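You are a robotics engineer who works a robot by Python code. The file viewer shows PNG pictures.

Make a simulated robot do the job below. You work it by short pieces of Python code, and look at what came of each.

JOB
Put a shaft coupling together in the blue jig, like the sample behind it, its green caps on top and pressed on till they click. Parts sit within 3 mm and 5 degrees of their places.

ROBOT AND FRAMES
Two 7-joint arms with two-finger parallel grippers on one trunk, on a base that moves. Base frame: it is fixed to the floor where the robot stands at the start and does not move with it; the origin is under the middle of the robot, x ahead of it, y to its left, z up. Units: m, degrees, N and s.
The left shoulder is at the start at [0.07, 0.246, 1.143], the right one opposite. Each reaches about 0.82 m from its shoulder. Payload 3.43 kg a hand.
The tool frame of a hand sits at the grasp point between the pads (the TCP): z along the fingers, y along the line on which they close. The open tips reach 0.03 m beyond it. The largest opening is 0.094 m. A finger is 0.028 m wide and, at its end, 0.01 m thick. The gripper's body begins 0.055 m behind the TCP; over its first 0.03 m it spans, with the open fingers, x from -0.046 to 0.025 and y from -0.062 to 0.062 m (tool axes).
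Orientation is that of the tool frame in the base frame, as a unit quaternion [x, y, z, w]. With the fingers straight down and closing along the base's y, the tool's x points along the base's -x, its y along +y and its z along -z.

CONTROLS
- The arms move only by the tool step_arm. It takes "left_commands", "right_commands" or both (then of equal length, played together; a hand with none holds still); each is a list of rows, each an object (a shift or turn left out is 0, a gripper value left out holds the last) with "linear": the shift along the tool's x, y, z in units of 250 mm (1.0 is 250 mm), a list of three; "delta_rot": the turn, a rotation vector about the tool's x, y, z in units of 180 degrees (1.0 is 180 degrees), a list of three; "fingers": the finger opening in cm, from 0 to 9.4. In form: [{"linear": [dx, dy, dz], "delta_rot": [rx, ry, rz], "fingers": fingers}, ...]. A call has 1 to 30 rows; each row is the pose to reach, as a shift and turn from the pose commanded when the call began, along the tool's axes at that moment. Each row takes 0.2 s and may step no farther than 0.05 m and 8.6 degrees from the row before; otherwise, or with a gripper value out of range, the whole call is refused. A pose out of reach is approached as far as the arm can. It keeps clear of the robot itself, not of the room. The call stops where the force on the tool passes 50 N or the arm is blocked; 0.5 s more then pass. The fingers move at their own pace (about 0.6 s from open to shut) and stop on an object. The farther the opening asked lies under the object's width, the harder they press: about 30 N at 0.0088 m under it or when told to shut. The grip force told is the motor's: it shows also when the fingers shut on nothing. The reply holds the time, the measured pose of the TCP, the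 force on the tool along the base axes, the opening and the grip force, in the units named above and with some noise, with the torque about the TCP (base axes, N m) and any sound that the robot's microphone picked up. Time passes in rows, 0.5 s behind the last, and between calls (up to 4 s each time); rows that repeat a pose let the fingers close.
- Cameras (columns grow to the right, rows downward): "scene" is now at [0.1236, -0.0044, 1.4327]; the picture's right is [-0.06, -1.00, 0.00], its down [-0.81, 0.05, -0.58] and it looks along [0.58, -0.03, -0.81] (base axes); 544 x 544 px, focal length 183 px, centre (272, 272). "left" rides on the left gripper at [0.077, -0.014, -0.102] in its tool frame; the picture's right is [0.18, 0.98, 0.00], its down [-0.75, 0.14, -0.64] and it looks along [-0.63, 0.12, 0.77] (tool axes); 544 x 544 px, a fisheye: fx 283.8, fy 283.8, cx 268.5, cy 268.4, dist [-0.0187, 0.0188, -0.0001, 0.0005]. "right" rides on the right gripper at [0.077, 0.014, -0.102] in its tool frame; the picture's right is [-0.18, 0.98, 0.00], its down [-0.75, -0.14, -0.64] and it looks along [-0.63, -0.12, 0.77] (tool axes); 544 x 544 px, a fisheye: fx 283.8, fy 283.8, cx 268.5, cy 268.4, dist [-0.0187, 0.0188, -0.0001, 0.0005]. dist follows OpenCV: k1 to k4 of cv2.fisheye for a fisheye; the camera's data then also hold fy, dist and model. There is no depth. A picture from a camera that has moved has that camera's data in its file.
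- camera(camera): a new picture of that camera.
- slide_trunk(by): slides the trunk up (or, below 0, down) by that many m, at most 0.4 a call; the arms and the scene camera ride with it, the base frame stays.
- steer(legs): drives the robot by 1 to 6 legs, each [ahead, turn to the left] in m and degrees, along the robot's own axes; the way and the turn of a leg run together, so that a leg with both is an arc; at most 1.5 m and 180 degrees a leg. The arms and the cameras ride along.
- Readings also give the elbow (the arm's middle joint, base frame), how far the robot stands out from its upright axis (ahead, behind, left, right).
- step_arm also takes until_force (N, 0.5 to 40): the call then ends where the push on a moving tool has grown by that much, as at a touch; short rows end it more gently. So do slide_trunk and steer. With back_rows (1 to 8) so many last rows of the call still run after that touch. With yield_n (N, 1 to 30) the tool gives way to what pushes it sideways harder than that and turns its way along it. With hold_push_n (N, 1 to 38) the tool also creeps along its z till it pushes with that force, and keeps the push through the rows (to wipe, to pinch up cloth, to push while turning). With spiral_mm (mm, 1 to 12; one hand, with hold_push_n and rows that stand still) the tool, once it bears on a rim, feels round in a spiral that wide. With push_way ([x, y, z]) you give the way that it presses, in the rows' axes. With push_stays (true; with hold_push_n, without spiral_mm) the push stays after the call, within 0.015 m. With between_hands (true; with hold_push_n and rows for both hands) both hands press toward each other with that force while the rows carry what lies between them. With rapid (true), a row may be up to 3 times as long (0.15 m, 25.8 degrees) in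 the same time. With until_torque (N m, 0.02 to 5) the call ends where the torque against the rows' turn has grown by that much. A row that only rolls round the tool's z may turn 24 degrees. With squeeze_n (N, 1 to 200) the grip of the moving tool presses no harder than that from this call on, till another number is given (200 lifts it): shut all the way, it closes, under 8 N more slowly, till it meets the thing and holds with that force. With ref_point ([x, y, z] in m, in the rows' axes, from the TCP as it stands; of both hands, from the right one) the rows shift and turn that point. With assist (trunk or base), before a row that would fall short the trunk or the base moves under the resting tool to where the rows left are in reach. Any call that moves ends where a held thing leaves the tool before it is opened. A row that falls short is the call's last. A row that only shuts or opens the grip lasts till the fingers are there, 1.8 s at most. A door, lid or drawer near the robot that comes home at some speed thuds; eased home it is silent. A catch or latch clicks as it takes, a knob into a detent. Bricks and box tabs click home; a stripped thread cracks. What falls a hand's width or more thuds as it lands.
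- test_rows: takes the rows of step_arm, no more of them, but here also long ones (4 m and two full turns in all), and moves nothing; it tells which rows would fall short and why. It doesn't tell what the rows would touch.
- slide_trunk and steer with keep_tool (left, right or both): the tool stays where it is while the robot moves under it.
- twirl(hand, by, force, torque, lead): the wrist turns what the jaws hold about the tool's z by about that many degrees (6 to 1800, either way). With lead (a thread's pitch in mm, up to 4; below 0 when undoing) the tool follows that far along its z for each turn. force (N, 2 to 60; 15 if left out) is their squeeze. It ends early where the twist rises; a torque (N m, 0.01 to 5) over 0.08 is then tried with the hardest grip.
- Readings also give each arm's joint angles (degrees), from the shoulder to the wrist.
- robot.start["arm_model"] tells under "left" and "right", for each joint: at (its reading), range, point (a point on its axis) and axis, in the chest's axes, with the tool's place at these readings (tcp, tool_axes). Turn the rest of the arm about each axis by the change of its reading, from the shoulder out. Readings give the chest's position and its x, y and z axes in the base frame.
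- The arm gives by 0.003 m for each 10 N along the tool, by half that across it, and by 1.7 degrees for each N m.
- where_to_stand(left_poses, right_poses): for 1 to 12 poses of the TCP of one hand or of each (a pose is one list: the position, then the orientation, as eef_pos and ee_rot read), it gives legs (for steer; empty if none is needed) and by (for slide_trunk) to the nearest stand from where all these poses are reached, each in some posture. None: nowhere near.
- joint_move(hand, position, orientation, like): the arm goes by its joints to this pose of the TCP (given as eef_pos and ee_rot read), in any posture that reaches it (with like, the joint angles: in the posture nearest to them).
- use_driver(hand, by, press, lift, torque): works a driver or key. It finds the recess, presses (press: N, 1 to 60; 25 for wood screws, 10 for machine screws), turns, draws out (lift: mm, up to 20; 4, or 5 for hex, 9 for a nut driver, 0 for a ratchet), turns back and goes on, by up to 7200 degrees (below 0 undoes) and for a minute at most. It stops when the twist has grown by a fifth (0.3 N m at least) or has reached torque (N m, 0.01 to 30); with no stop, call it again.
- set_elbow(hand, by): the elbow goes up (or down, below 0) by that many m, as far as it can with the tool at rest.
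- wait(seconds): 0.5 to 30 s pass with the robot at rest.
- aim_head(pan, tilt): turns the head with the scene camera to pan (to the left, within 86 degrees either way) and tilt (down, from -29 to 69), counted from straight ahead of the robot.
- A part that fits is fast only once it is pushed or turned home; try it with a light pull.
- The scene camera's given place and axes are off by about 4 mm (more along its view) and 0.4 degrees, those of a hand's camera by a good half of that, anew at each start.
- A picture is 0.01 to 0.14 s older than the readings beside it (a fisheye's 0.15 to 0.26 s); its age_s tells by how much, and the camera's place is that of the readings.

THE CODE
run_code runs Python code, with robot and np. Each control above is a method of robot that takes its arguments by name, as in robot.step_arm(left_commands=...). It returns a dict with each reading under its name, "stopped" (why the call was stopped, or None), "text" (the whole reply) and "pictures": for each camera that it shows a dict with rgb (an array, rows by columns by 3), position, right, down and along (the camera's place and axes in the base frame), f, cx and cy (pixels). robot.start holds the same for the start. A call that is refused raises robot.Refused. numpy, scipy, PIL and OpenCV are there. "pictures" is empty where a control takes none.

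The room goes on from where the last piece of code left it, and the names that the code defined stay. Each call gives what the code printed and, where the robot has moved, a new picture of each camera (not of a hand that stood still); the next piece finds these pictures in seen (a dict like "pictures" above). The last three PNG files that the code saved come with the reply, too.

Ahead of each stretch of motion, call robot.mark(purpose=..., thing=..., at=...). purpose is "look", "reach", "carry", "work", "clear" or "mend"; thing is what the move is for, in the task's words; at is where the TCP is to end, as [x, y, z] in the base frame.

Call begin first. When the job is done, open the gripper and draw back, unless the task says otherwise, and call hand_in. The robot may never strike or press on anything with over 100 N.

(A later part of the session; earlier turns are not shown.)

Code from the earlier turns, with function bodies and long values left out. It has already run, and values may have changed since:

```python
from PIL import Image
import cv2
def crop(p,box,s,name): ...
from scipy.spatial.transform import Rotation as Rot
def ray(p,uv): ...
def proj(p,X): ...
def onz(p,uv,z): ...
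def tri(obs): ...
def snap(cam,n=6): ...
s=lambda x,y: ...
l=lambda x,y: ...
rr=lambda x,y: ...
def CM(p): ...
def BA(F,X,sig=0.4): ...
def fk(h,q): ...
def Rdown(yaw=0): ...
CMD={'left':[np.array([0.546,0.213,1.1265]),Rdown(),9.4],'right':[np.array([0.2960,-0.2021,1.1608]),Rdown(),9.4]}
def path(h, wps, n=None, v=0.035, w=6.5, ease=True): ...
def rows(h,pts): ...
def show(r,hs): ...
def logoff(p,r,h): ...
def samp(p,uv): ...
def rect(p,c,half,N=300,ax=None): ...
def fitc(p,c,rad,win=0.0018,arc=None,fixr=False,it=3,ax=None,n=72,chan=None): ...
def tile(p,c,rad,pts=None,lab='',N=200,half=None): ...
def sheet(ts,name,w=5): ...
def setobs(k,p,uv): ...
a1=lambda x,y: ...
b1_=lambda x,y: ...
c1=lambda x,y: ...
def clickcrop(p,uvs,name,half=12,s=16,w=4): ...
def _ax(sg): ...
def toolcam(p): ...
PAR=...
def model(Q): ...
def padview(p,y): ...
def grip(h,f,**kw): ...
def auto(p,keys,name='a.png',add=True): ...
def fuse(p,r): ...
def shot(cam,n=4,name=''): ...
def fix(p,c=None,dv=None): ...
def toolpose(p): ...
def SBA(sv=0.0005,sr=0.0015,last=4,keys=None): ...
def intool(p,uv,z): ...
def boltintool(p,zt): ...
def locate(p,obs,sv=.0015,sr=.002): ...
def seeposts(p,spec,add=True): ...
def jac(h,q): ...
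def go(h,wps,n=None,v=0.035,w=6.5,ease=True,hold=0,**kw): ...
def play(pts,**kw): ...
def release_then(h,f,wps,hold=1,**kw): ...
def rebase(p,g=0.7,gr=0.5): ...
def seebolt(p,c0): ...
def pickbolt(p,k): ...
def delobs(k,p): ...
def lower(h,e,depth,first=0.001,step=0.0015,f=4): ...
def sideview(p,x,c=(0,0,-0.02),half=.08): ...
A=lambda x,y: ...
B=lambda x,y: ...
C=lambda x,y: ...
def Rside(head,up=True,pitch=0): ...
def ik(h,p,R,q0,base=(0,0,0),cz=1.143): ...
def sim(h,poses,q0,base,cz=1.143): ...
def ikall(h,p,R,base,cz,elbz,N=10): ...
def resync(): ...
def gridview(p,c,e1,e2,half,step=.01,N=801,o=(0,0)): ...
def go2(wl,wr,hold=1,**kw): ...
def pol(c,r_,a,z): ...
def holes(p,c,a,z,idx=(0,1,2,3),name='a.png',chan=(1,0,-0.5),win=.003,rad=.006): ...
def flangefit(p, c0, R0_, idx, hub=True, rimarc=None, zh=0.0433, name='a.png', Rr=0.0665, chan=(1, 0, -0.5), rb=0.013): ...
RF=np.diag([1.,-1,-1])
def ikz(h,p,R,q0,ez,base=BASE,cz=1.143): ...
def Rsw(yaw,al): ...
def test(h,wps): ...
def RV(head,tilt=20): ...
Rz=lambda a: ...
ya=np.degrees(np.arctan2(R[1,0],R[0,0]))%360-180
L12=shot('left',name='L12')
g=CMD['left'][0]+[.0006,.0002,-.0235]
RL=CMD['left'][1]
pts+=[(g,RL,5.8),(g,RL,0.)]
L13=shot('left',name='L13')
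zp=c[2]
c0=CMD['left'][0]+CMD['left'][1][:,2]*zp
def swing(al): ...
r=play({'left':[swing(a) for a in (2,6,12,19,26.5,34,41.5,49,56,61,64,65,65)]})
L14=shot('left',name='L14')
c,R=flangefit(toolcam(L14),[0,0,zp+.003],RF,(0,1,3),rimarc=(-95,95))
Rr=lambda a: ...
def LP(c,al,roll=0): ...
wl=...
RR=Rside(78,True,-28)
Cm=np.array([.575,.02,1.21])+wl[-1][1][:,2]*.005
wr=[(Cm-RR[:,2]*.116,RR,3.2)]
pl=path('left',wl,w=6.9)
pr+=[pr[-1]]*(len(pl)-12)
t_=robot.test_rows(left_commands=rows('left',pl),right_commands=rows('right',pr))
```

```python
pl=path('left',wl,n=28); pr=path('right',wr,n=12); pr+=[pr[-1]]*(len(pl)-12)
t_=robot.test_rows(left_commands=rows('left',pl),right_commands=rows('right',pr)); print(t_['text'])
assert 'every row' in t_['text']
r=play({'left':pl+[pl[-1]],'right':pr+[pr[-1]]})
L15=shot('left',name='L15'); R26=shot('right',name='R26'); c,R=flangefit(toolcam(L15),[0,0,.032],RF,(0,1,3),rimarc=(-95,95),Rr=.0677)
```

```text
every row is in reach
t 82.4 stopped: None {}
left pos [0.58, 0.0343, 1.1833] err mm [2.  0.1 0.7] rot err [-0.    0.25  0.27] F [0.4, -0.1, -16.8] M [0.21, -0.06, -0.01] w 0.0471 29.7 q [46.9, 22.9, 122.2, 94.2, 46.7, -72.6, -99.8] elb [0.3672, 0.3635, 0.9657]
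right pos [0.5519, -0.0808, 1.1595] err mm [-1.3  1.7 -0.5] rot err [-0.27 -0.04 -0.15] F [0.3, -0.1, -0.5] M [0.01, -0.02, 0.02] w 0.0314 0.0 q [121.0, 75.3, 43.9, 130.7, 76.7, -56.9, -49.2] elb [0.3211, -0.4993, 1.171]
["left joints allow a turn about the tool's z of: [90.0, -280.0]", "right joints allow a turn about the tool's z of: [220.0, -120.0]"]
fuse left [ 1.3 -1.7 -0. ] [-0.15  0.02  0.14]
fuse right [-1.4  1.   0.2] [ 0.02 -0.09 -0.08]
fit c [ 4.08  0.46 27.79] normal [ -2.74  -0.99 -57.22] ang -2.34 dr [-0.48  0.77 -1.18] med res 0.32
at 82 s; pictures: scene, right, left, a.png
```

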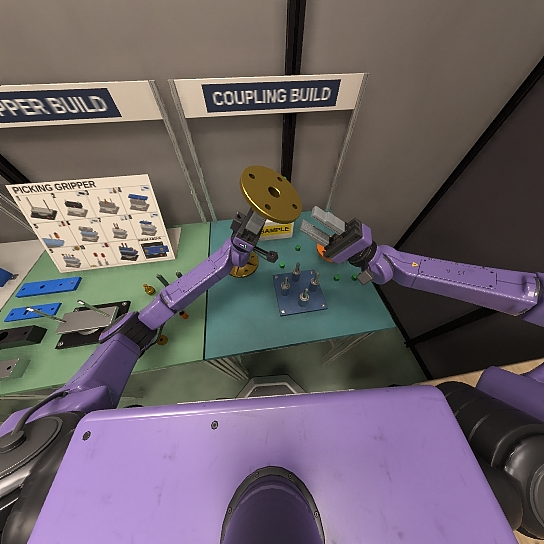

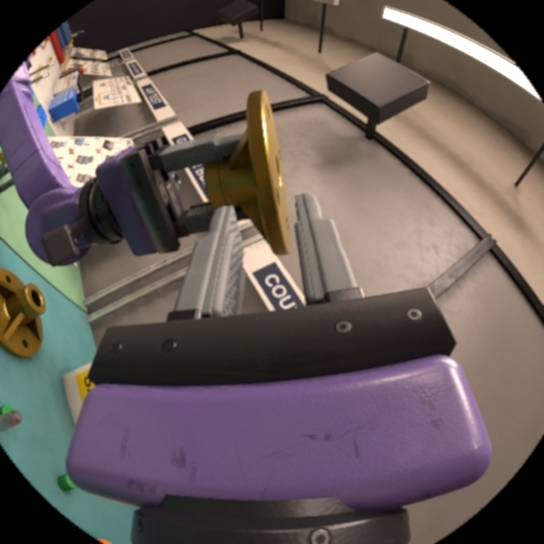

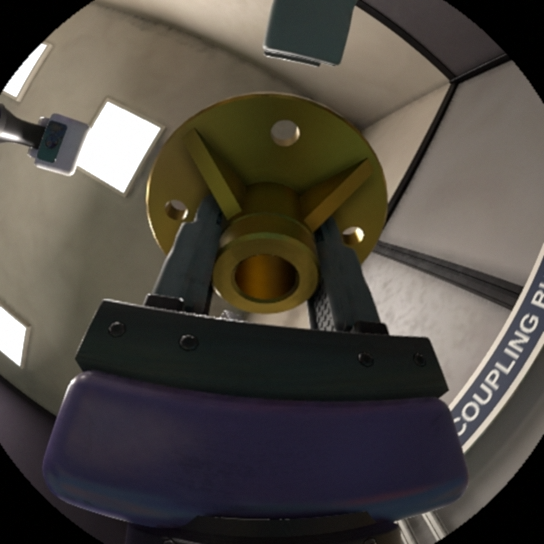

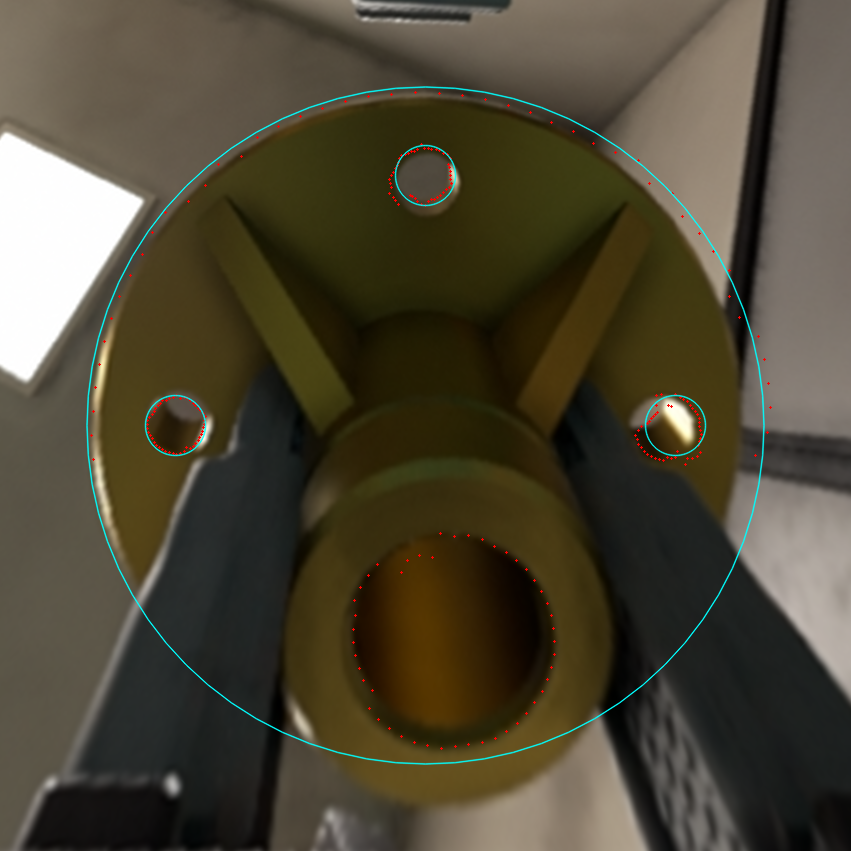

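```python
def circ3(c,R,o,rd,n=72):
    th=np.linspace(0,2*np.pi,n); return c+(np.array(o)+np.c_[rd*np.cos(th),rd*np.sin(th),0*th])@R.T
def fmodel(c,R,th=.01,hub=True,both=False):
    L_=[circ3(c,R,[0,0,-.001],.0675,140),circ3(c,R,[0,0,-th+.001],.0675,140)]
    if hub: L_+=[circ3(c,R,[0,0,.0423],.0235),circ3(c,R,[0,0,.0433],.013)]
    for i in range(4):
        for z in ([0,-th] if both else [0]): L_.append(circ3(c,R,[.05*np.cos(i*np.pi/2),.05*np.sin(i*np.pi/2),z],.0061,24))
    return L_
def over(p,curves,box,s,name=None,col=(255,0,0)):
    im=np.array(Image.fromarray(p['rgb']).crop(box).resize(((box[2]-box[0])*s,(box[3]-box[1])*s),Image.BICUBIC)); q=fix(p); o=0 if p['cam']=='scene' else .5
    for cv in curves:
        for u in (proj(q,cv)+o-np.array(box[:2]))*s-.5: cv2.circle(im,(int(u[0]*8),int(u[1]*8)),8,col,-1,cv2.LINE_AA,3)
    if name: Image.fromarray(im).save(name)
    return im
tc=toolcam(L15); obs=[]
for o,rd in [([.05,0,.033],.006),([0,.05,.033],.006),([0,-.05,.033],.006),([0,0,.033-.0433],.013)]:
    cc_,r_,_=fitc(tc,o,rd,win=.002,fixr=True); print(cc_*1000)
tl,Rl=toolpose(L15); cf=tl+Rl@np.array([0.0003,.0002,.033]); Rf=Rl@Rz(-1.3)@RF
over(L15,fmodel(cf,Rf),(130,0,410,330),3,'a.png'); over(R26,fmodel(cf,Rf),(170,70,350,280),5,'b.png')
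tr,Rr_=toolpose(R26); print('in right tool',Rr_.T@(cf-tr-Rf[:,2]*.005)*1000,'\n',Rr_.T@Rf)
```

```text
[50.8704  0.2453 33.    ]
[ 1.699  51.1852 33.    ]
[ -0.0642 -49.4363  33.    ]
[ -0.991    0.2309 -10.3   ]
in right tool [ -2.224    3.5964 116.3792] 
 [[ 0.0205  0.9998  0.0072]
 [-0.0051  0.0073 -1.    ]
 [-0.9998  0.0204  0.0052]]
at 82 s; pictures: a.png, b.png
```

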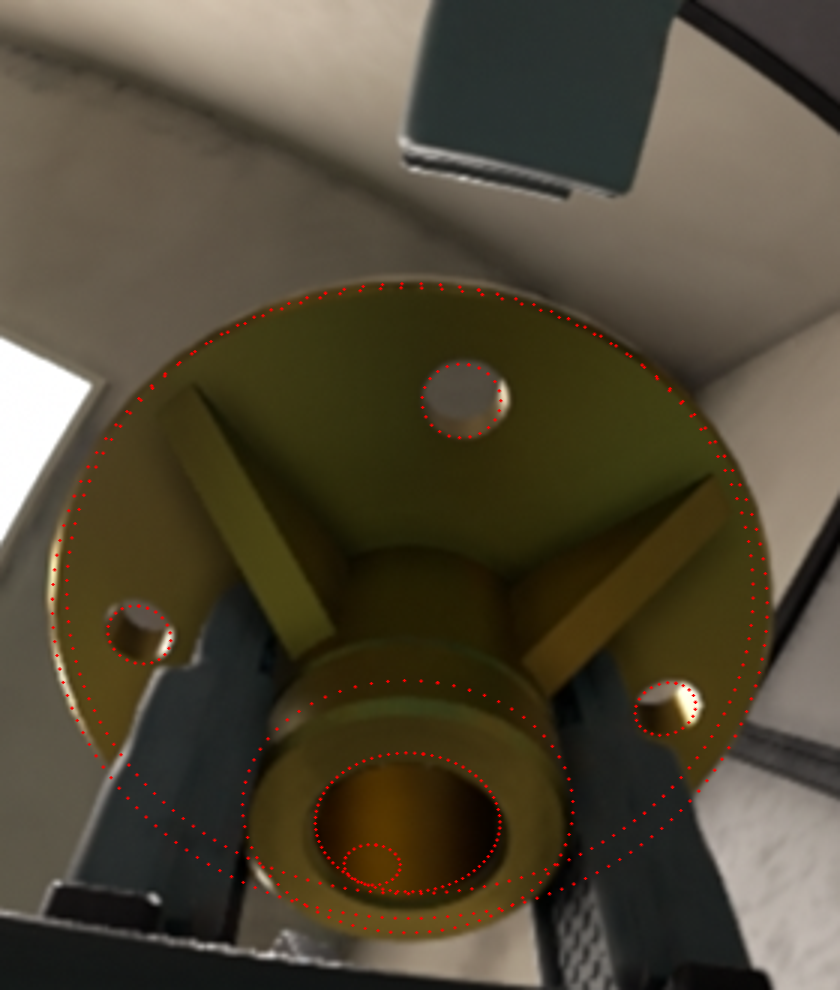

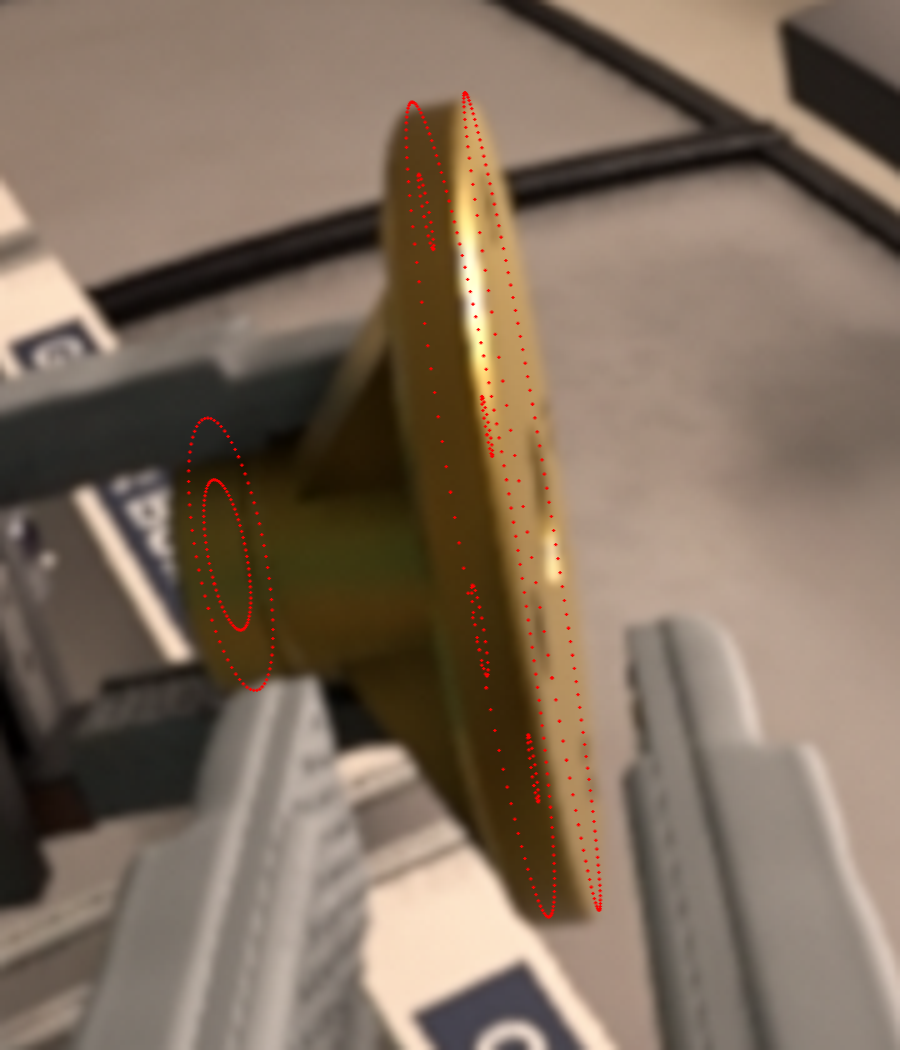

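```python
Rn=CMD['right'][1]@Rot.from_rotvec(np.radians([-1.0,-1.0,0.3])).as_matrix()
tg=CMD['right'][0]+Rr_@np.array([-.0012,.0016,.059])
robot.mark(purpose='reach',thing='lower flange',at=[float(x) for x in tg])
r=go('right',[(tg,Rn,2.4)],v=.018,hold=1)
L16=shot('left',name='L16'); R27=shot('right',name='R27')
tl,Rl=toolpose(L16); cf=tl+Rl@np.array([0.0008,.0004,.0322]); Rf=Rl@Rot.from_euler('y',1.5,degrees=True).as_matrix()@Rz(-1.0)@RF
over(L16,fmodel(cf,Rf),(130,0,410,330),3,'a.png'); over(R27,fmodel(cf,Rf),(150,70,350,310),4,'b.png')
tr,Rr_=toolpose(R27); print('in right tool',Rr_.T@(cf-tr-Rf[:,2]*.005)*1000,'\n',Rr_.T@Rf)
sheet([gridview(toolcam(R27),[.0138,0,.005],[0,0,1],[0,1,0],.035,step=.005,o=(.005,0))],'c.png')
```

```text
t 84.0 stopped: None {}
right pos [0.5643, -0.0325, 1.1885] err mm [-0.9 -0.1 -0.3] rot err [-0.29  0.18  0.21] F [-0.7, 0.0, -0.2] M [-0.01, -0.02, 0.0] w 0.0244 0.0 q [118.3, 64.7, 51.7, 129.2, 91.8, -54.8, -59.1] elb [0.3669, -0.4755, 1.1933]
["right joints allow a turn about the tool's z of: [230.0, -110.0]"]
fuse left [ 1.3 -1.7 -0. ] [-0.15  0.    0.14]
fuse right [-1.3  1.1  0.6] [ 0.11 -0.03  0.05]
in right tool [ 0.1639 -0.5325 58.1893] 
 [[ 0.0009  1.     -0.0027]
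 [-0.0158 -0.0027 -0.9999]
 [-0.9999  0.0009  0.0158]]
at 84 s; pictures: scene, right, a.png, b.png, c.png
```

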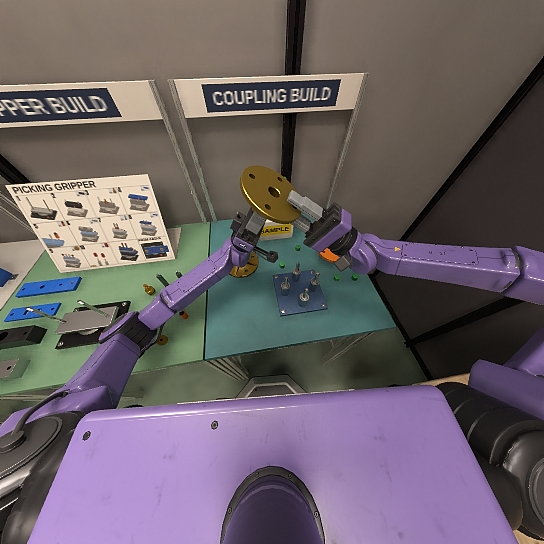

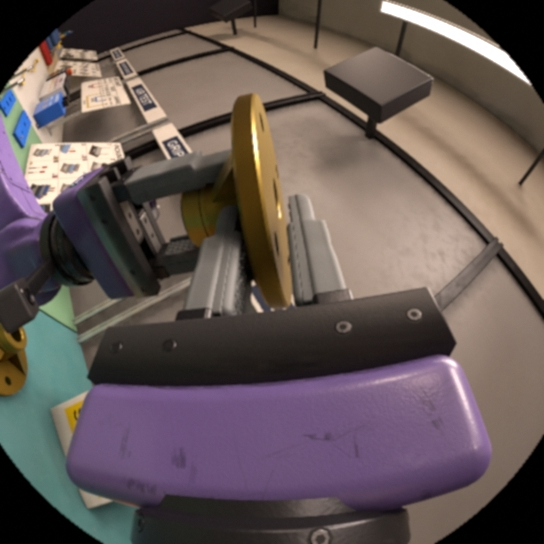

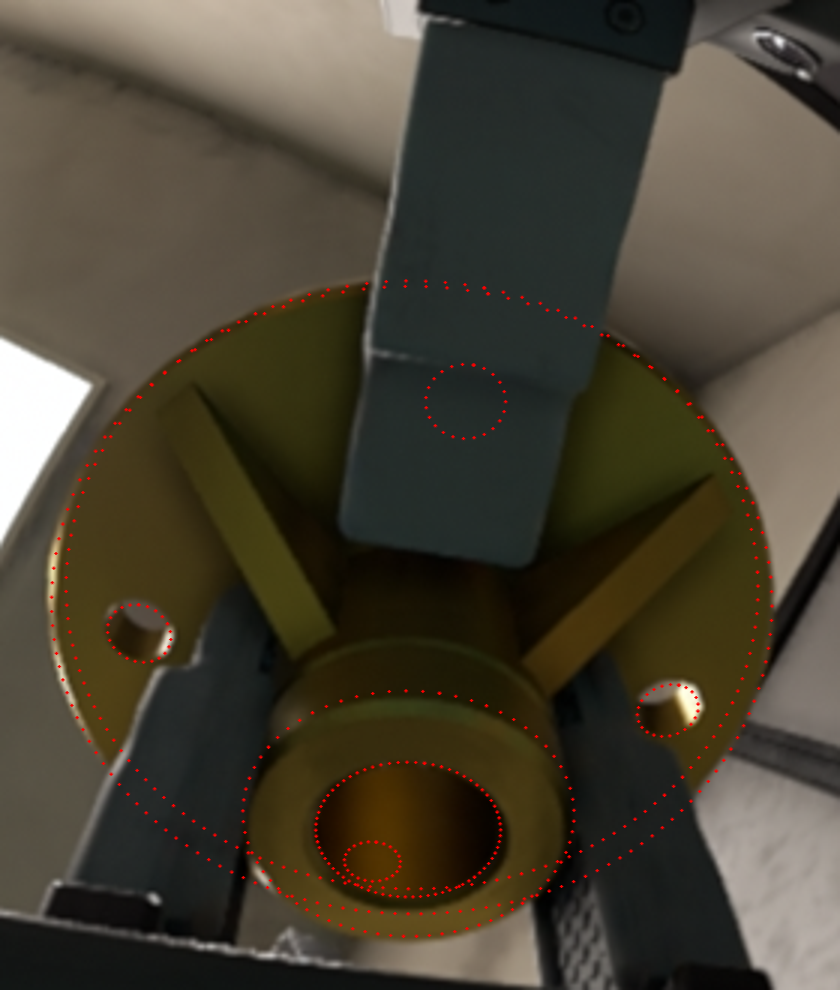

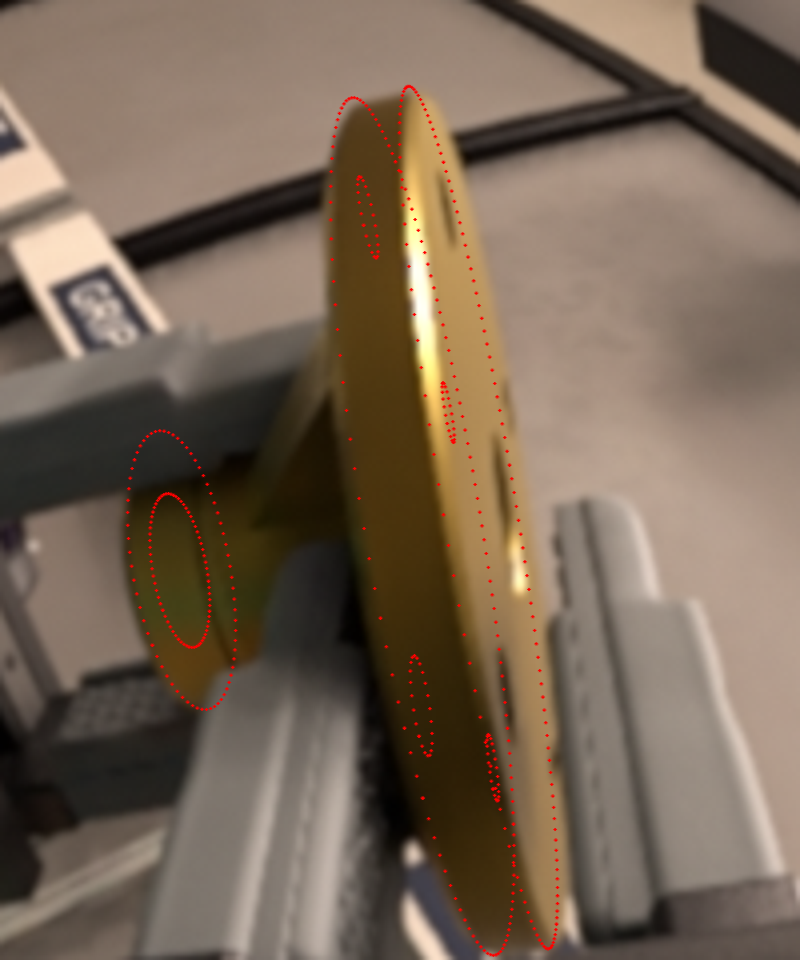

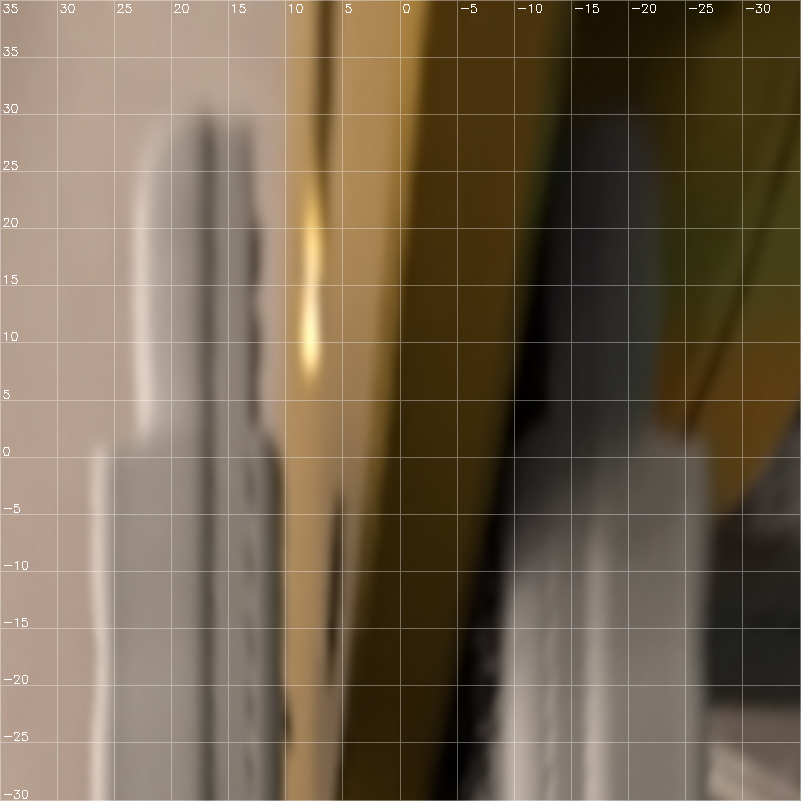

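```python
p,R,f=CMD['right']; p=p+R@np.array([0,0,.0032])
r=play({'right':[(p,R,2.4),(p,R,2.4),(p,R,0.)]},squeeze_n=200); show(r,['left'])
R28=shot('right',name='R28')
assert r['right_gripper_force']>25 and .007<r['right_gripper_width']<.018
p,R,f=CMD['left']
robot.mark(purpose='clear',thing='lower flange',at=[float(x) for x in p-R[:,2]*.06])
r=play({'left':[(p,R,5.4),(p-R[:,2]*.002,R,5.4),(p-R[:,2]*.005,R,5.4),(p-R[:,2]*.008,R,5.4),(p-R[:,2]*.01,R,5.4)]}); show(r,['right'])
L17=shot('left',name='L17'); R29=shot('right',name='R29')
RT=np.array([[0,1,0],[0,0,-1],[-1,0,0.]])
Image.fromarray(np.hstack([over(toolcam(p),fmodel(np.array([0,-.0055,.055]),RT,.011),(160,70,330,320),4) for p in (R28,R29)])).save('a.png')
```

```text
t 85.2 stopped: None {}
right pos [0.5662, -0.0285, 1.1904] err mm [0.4 1.2 0. ] rot err [-0.14  0.11  0.12] F [2.2, 2.0, -1.3] M [0.18, -0.05, -0.05] w 0.0152 29.9 q [118.0, 64.0, 52.3, 129.1, 92.9, -54.8, -59.9] elb [0.3671, -0.4725, 1.1948]
["right joints allow a turn about the tool's z of: [230.0, -110.0]"]
t 85.2 stopped: None {}
left pos [0.5799, 0.0351, 1.1836] err mm [1.9 0.9 1. ] rot err [-0.49  0.5   0.15] F [-1.3, -1.9, -15.3] M [0.05, 0.07, 0.01] w 0.0471 30.1 q [46.7, 22.6, 122.3, 94.3, 46.8, -72.5, -100.1] elb [0.3651, 0.3633, 0.9631]
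fuse right [ 0.8  0.5 -1.2] [-0.03 -0.01 -0.07]
t 86.8 stopped: None {}
left pos [0.5806, 0.0385, 1.1758] err mm [ 1.6 -0.3  2. ] rot err [-0.43  0.08  0.13] F [-0.1, -0.1, 0.2] M [-0.02, 0.02, 0.02] w 0.0539 0.1 q [46.2, 22.9, 122.1, 93.6, 46.8, -74.4, -99.2] elb [0.3664, 0.362, 0.9627]
["left joints allow a turn about the tool's z of: [90.0, -280.0]"]
t 86.8 stopped: None {}
right pos [0.5656, -0.0307, 1.1866] err mm [-0.2 -1.  -3.8] rot err [-1.59  0.57 -0.05] F [-0.3, -1.0, -11.7] M [-0.87, 0.21, 0.0] w 0.0156 29.9 q [119.0, 64.6, 51.4, 129.4, 91.8, -53.0, -59.9] elb [0.3665, -0.4728, 1.1962]
fuse left [ 1.6 -0.8  0.4] [-0.12 -0.08  0.03]
fuse right [0.2 0.3 0.1] [-0.02  0.08  0.14]
at 87 s; pictures: scene, right, left, a.png
```

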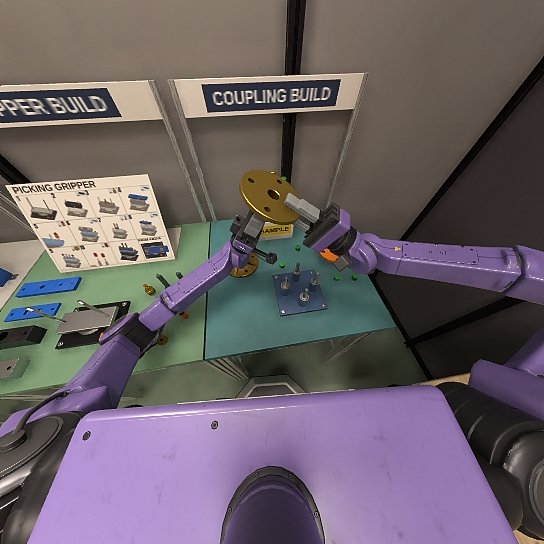

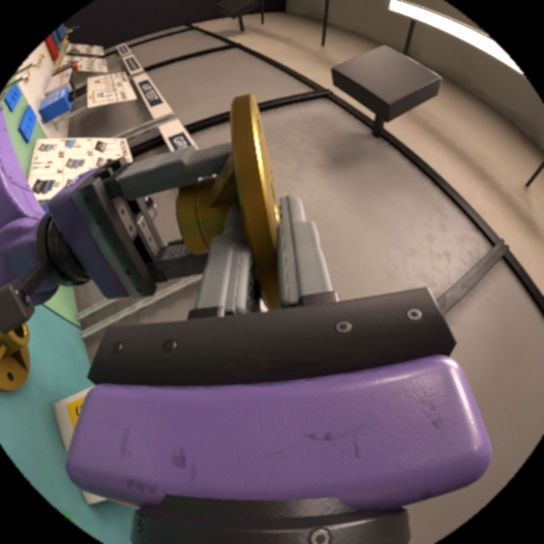

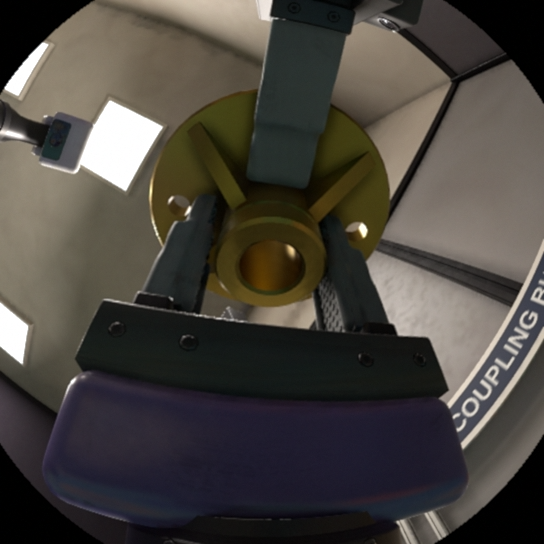

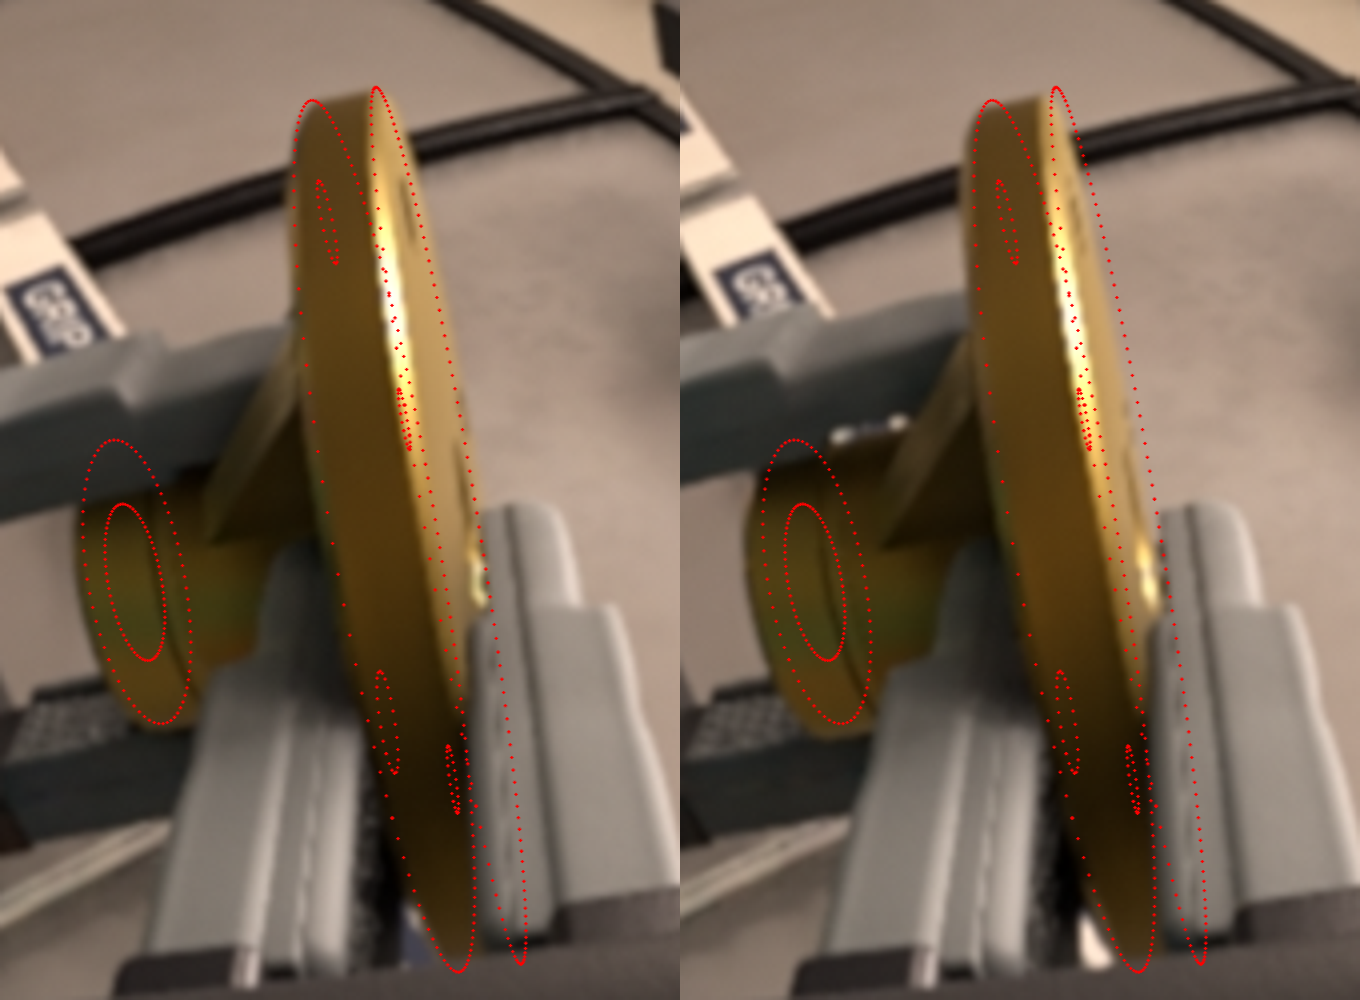

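```python
p,R,f=CMD['left']
r=go('left',[(p-R[:,2]*.015,None,6.2)],n=4); show(r,['right'])
R30=shot('right',name='R30')
Image.fromarray(np.hstack([over(toolcam(p),fmodel(np.array([0,-.006,.055]),RT,.012),(160,70,330,320),4) for p in (R29,R30)])).save('a.png')
```

```text
t 88.1 stopped: None {}
left pos [0.5824, 0.0471, 1.1635] err mm [1.9 1.4 2.9] rot err [-0.24  0.23  0.08] F [-0.4, 0.7, 0.0] M [0.0, 0.0, 0.04] w 0.061 0.0 q [45.1, 23.7, 122.1, 92.7, 47.0, -76.9, -97.7] elb [0.36, 0.3697, 0.9594]
["left joints allow a turn about the tool's z of: [90.0, -280.0]"]
t 88.1 stopped: None {}
right pos [0.5655, -0.0305, 1.1868] err mm [-0.3 -0.8 -3.6] rot err [-1.59  0.57 -0.05] F [-0.3, 0.2, -11.8] M [-0.85, 0.23, -0.01] w 0.0156 30.2 q [118.9, 64.6, 51.4, 129.4, 91.8, -53.1, -59.9] elb [0.3665, -0.4728, 1.1962]
fuse right [0.1 0.3 0.1] [-0.04  0.13  0.12]
at 88 s; pictures: scene, left, a.png
```

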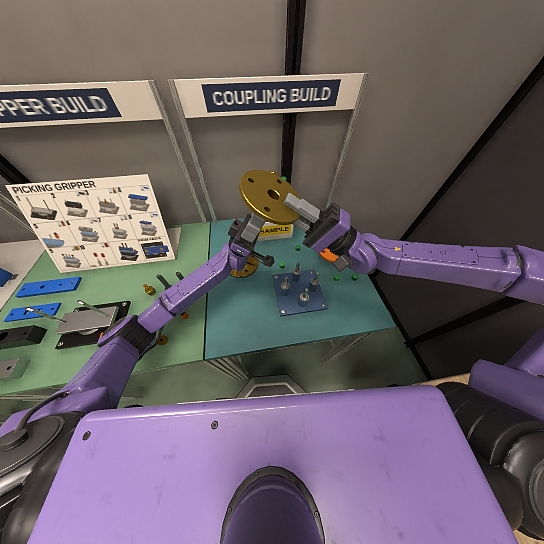

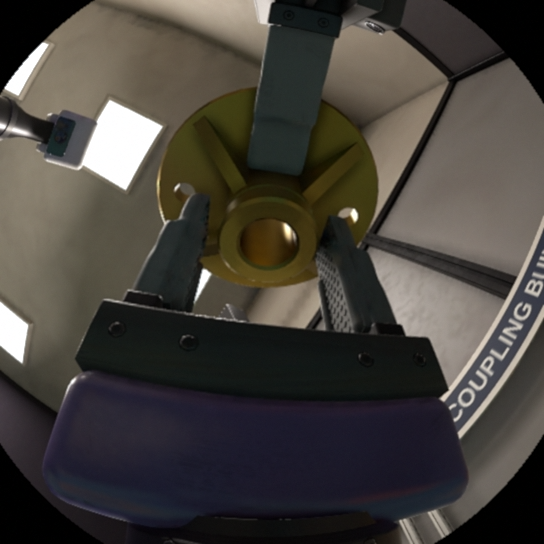

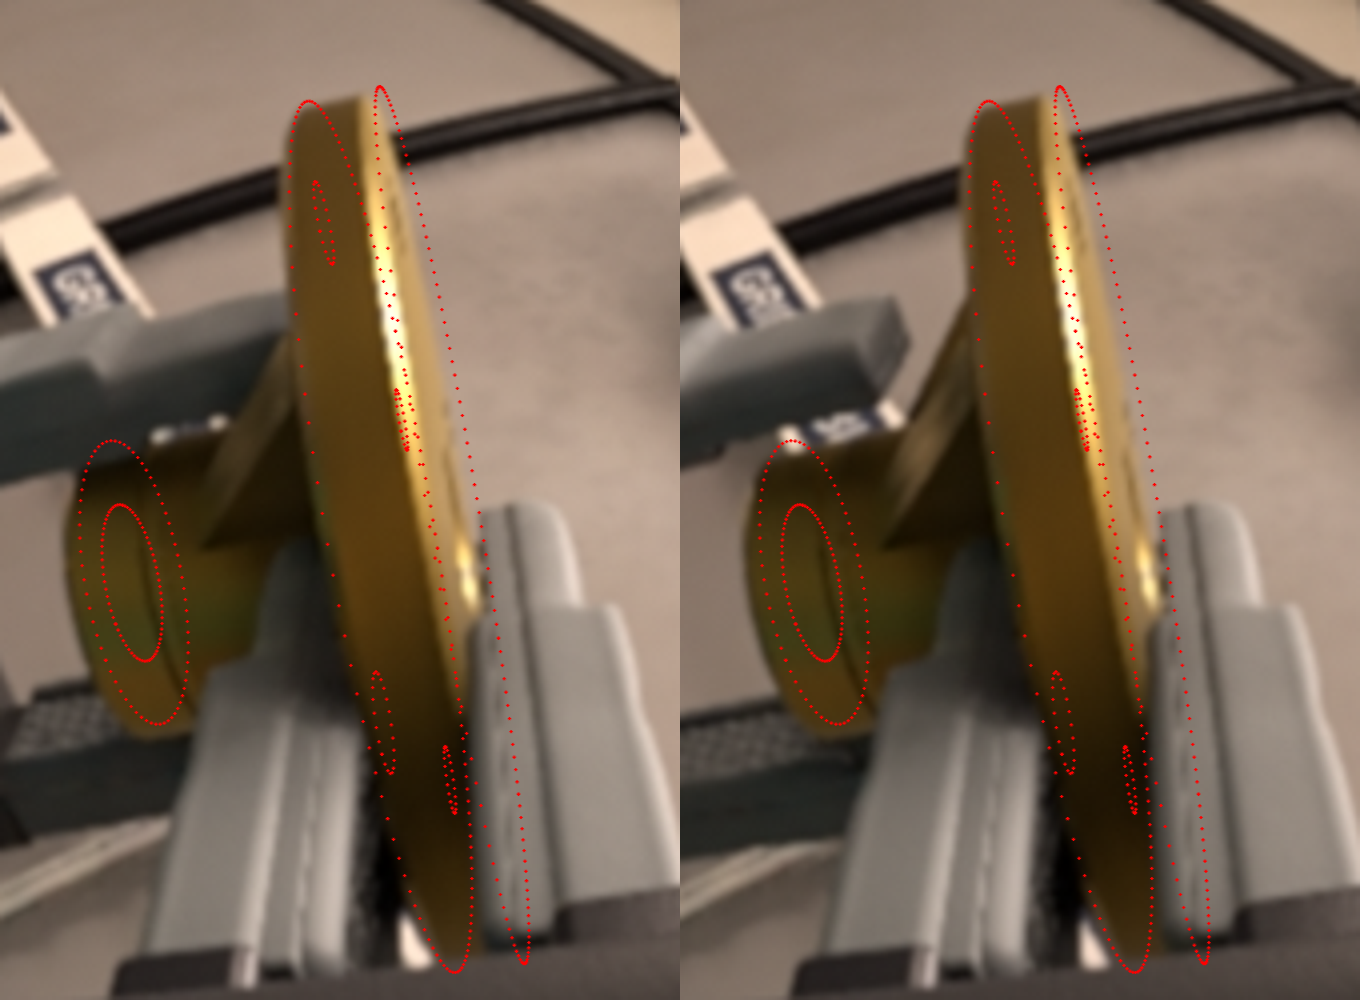

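```python
p,R,f=CMD['left']
r=go('left',[(p-R[:,2]*.03,None,7.0)],n=3)
HS=88.; CSD=np.array([.515,-.27,.898]); RS=Rside(HS,True); TS=CSD-RS[:,2]*.055
hv=lambda a: np.array([np.cos(np.radians(a)),np.sin(np.radians(a)),0])
wr=[(np.array([.55,-.17,1.10]),Rside(82,True,-18),None),(TS+[0.005,0.012,.09],Rside(87,True,-6),None),(TS+[0,0,.025],Rside(HS,True,-2),None)]
wl=[LP([.56,.06,1.12],115,90),LP([.54,.03,1.07],65,90),(np.array([.525,-.08,1.04]),RV(HS),9.4)]
pr=path('right',wr,n=20); pr+=[pr[-1]]*4; pl=path('left',wl,n=24)
t_=robot.test_rows(left_commands=rows('left',pl),right_commands=rows('right',pr)); print(t_['text'])
print([round(np.linalg.norm((a[0]+a[1][:,2]*.03)-(b[0]+b[1]@[0,-.03,.055])),3) for a,b in zip(pl,pr)])
```

```text
t 89.4 stopped: None {}
left pos [0.5858, 0.0601, 1.1353] err mm [2.4 0.6 1.2] rot err [-0.19 -0.05  0.18] F [-0.1, -0.1, 0.2] M [0.0, -0.02, 0.0] w 0.0708 0.0 q [43.2, 24.6, 121.9, 89.9, 47.4, -82.6, -94.6] elb [0.3548, 0.3699, 0.9516]
["left joints allow a turn about the tool's z of: [90.0, -270.0]"]
every row is in reach
[np.float64(0.034), np.float64(0.038), np.float64(0.049), np.float64(0.069), np.float64(0.093), np.float64(0.118), np.float64(0.141), np.float64(0.162), np.float64(0.183), np.float64(0.205), np.float64(0.228), np.float64(0.25), np.float64(0.27), np.float64(0.286), np.float64(0.298), np.float64(0.303), np.float64(0.302), np.float64(0.293), np.float64(0.277), np.float64(0.257), np.float64(0.238), np.float64(0.225), np.float64(0.217), np.float64(0.214)]
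at 89 s; pictures: scene, left
```

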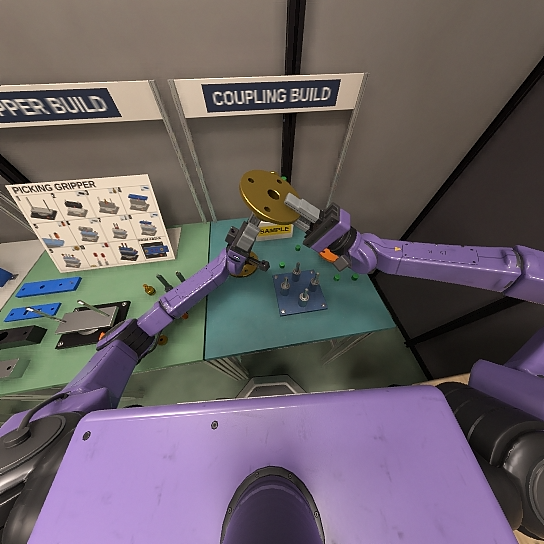

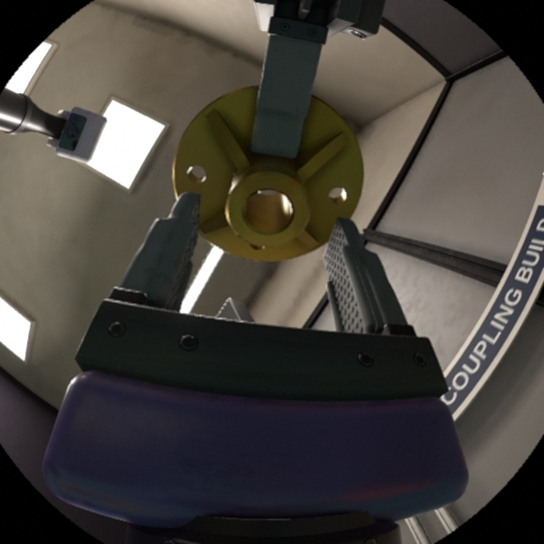

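```python
robot.mark(purpose='carry',thing='lower flange',at=[float(x) for x in TS])
r=play({'left':pl+[pl[-1]],'right':pr+[pr[-1]]})
L18=shot('left',name='L18'); R31=shot('right',name='R31')
Image.fromarray(np.hstack([over(toolcam(p),fmodel(np.array([0,-.006,.055]),RT,.012),(160,70,330,320),4) for p in (R30,R31)])).save('a.png')
```

```text
t 95.1 stopped: None {}
left pos [0.5271, -0.0796, 1.041] err mm [2.1 0.4 1. ] rot err [ 0.13 -0.01  0.11] F [-0.8, -0.1, 0.6] M [0.01, 0.01, -0.01] w 0.0933 0.1 q [120.4, 9.3, 73.4, 97.1, -35.4, -67.8, -1.2] elb [0.4157, 0.2979, 1.2841]
right pos [0.5131, -0.3253, 0.9196] err mm [ 0.  -0.3 -3.4] rot err [-1.67  0.23  0.06] F [-0.6, 0.4, -10.3] M [-0.92, 0.07, 0.0] w 0.0163 30.1 q [119.0, 96.4, 26.7, 95.2, 28.6, -98.5, -4.1] elb [0.2276, -0.5217, 1.1105]
["left joints allow a turn about the tool's z of: [220.0, -220.0]", "right joints allow a turn about the tool's z of: [180.0, -220.0]"]
fuse left [ 2.  -0.5 -0.9] [ 0.2  -0.03  0.1 ]
fuse right [-1.   1.8 -0.9] [ 0.05 -0.09  0.06]
at 95 s; pictures: scene, right, left, a.png
```

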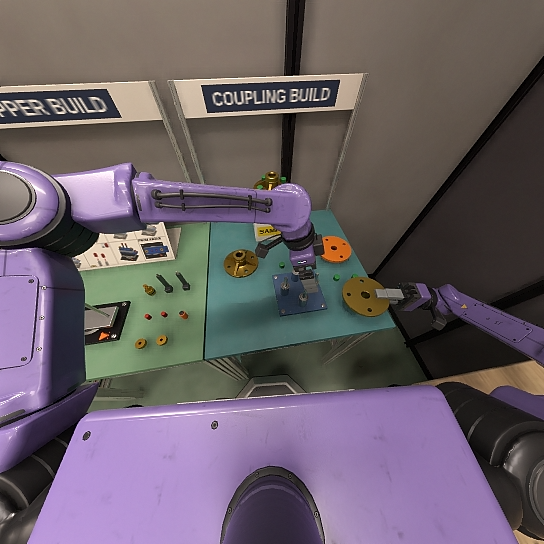

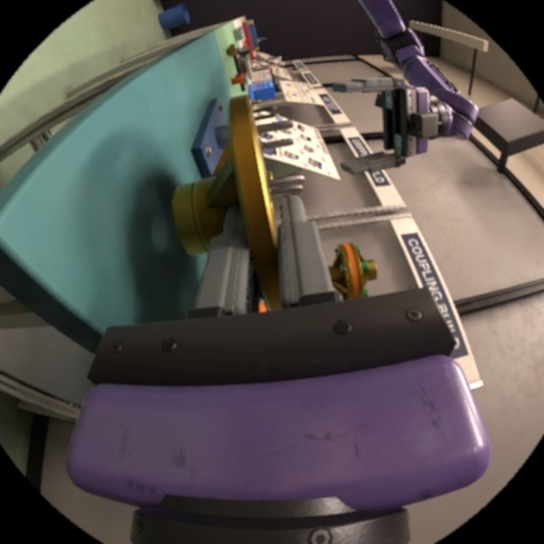

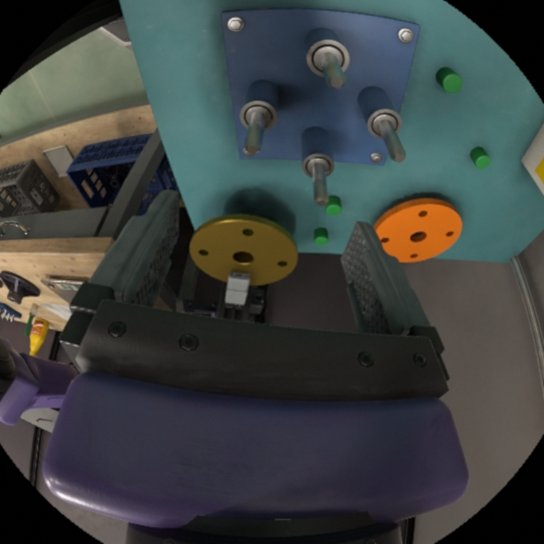

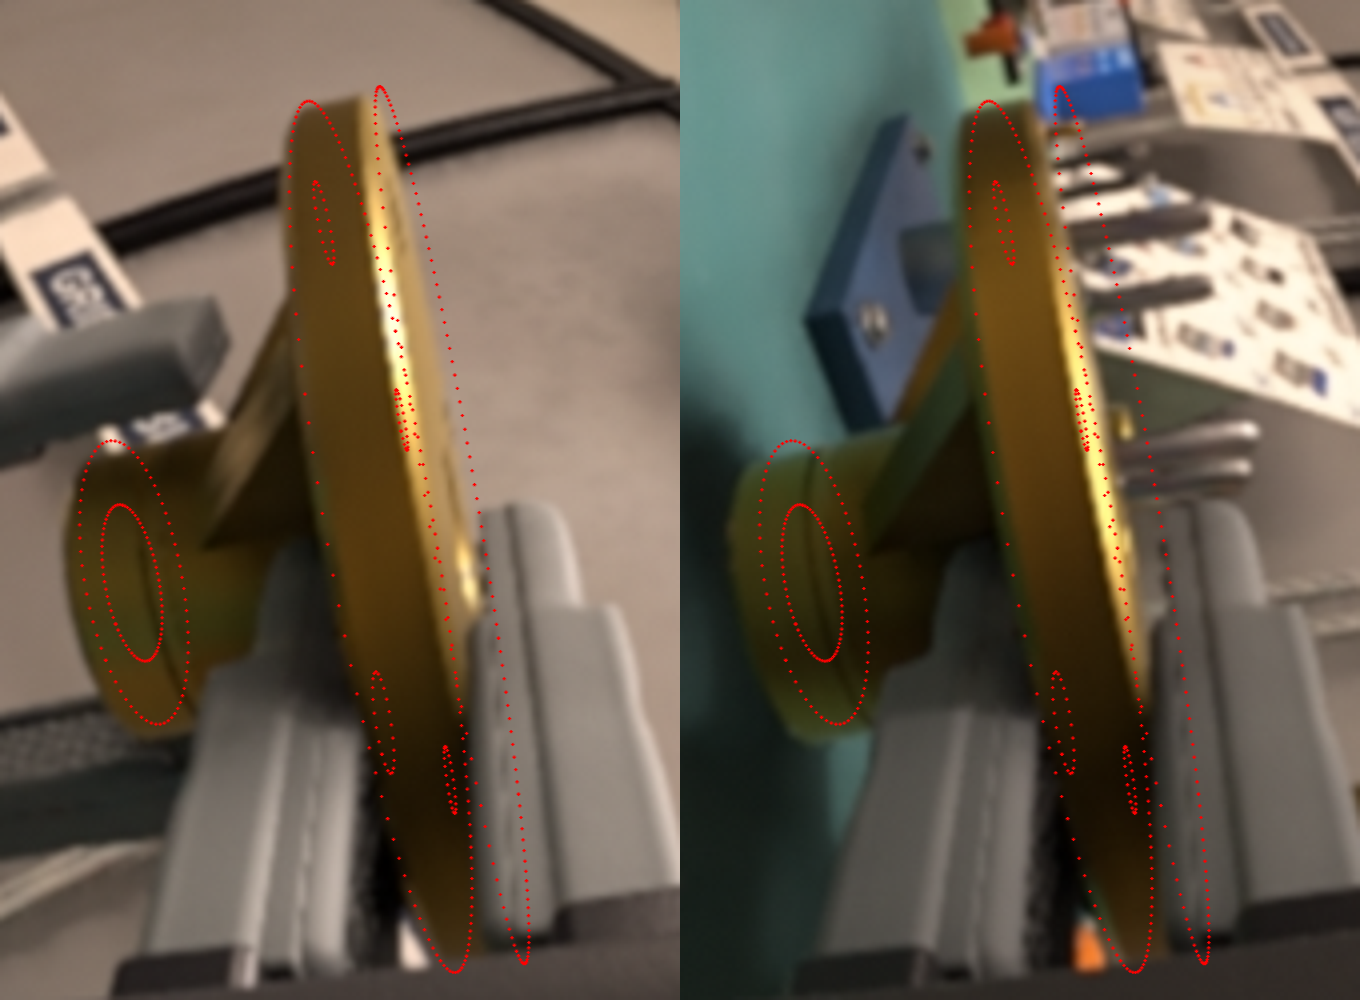

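```python
pts=[(TS+[0,0,z],Rside(HS,True,a),0.) for z,a in [(.021,-2),(.015,-2),(.010,-2),(.007,-1.7),(.0045,-1.3),(.0025,-.9),(.001,-.5),(.0005,-.3)]]
r=play({'right':pts})
L19=shot('left',name='L19'); R32=shot('right',name='R32')
Image.fromarray(np.hstack([over(toolcam(p),fmodel(np.array([0,-.006,.055]),RT,.012),(160,70,330,320),4) for p in (R31,R32)])).save('b.png')
seeposts(L19,{'pFar':(-20,240),'pLeft':(-30,230),'pRight':(-30,220),'pNear':(-50,200)})
```

```text
t 97.1 stopped: None {}
right pos [0.5115, -0.3268, 0.9008] err mm [-1.6 -1.8  2.3] rot err [ 0.19  0.   -0.27] F [-0.5, -4.4, 2.0] M [-0.19, 0.16, 0.01] w 0.0155 30.1 q [117.5, 90.2, 20.8, 92.3, 35.5, -99.3, -11.8] elb [0.2544, -0.5227, 1.1223]
["right joints allow a turn about the tool's z of: [180.0, -220.0]"]
fuse left [ 2.1 -0.9 -0.4] [ 0.13 -0.21 -0.03]
fuse right [-0.9  0.3  0.2] [0.1  0.03 0.07]
locate dv [ 1.17 -0.81 -0.54] [-0.01 -0.01 -0.01] res px [-0.  -0.   0.  -0.  -0.2  0.   0.2  0. ]
locate dv [ 1.14 -0.75 -0.49] [-0.01 -0.01 -0.02] res px [ 0.  -0.   0.  -0.  -0.3  0.   0.2  0. ]
at 97 s; pictures: scene, right, b.png, a.png
```

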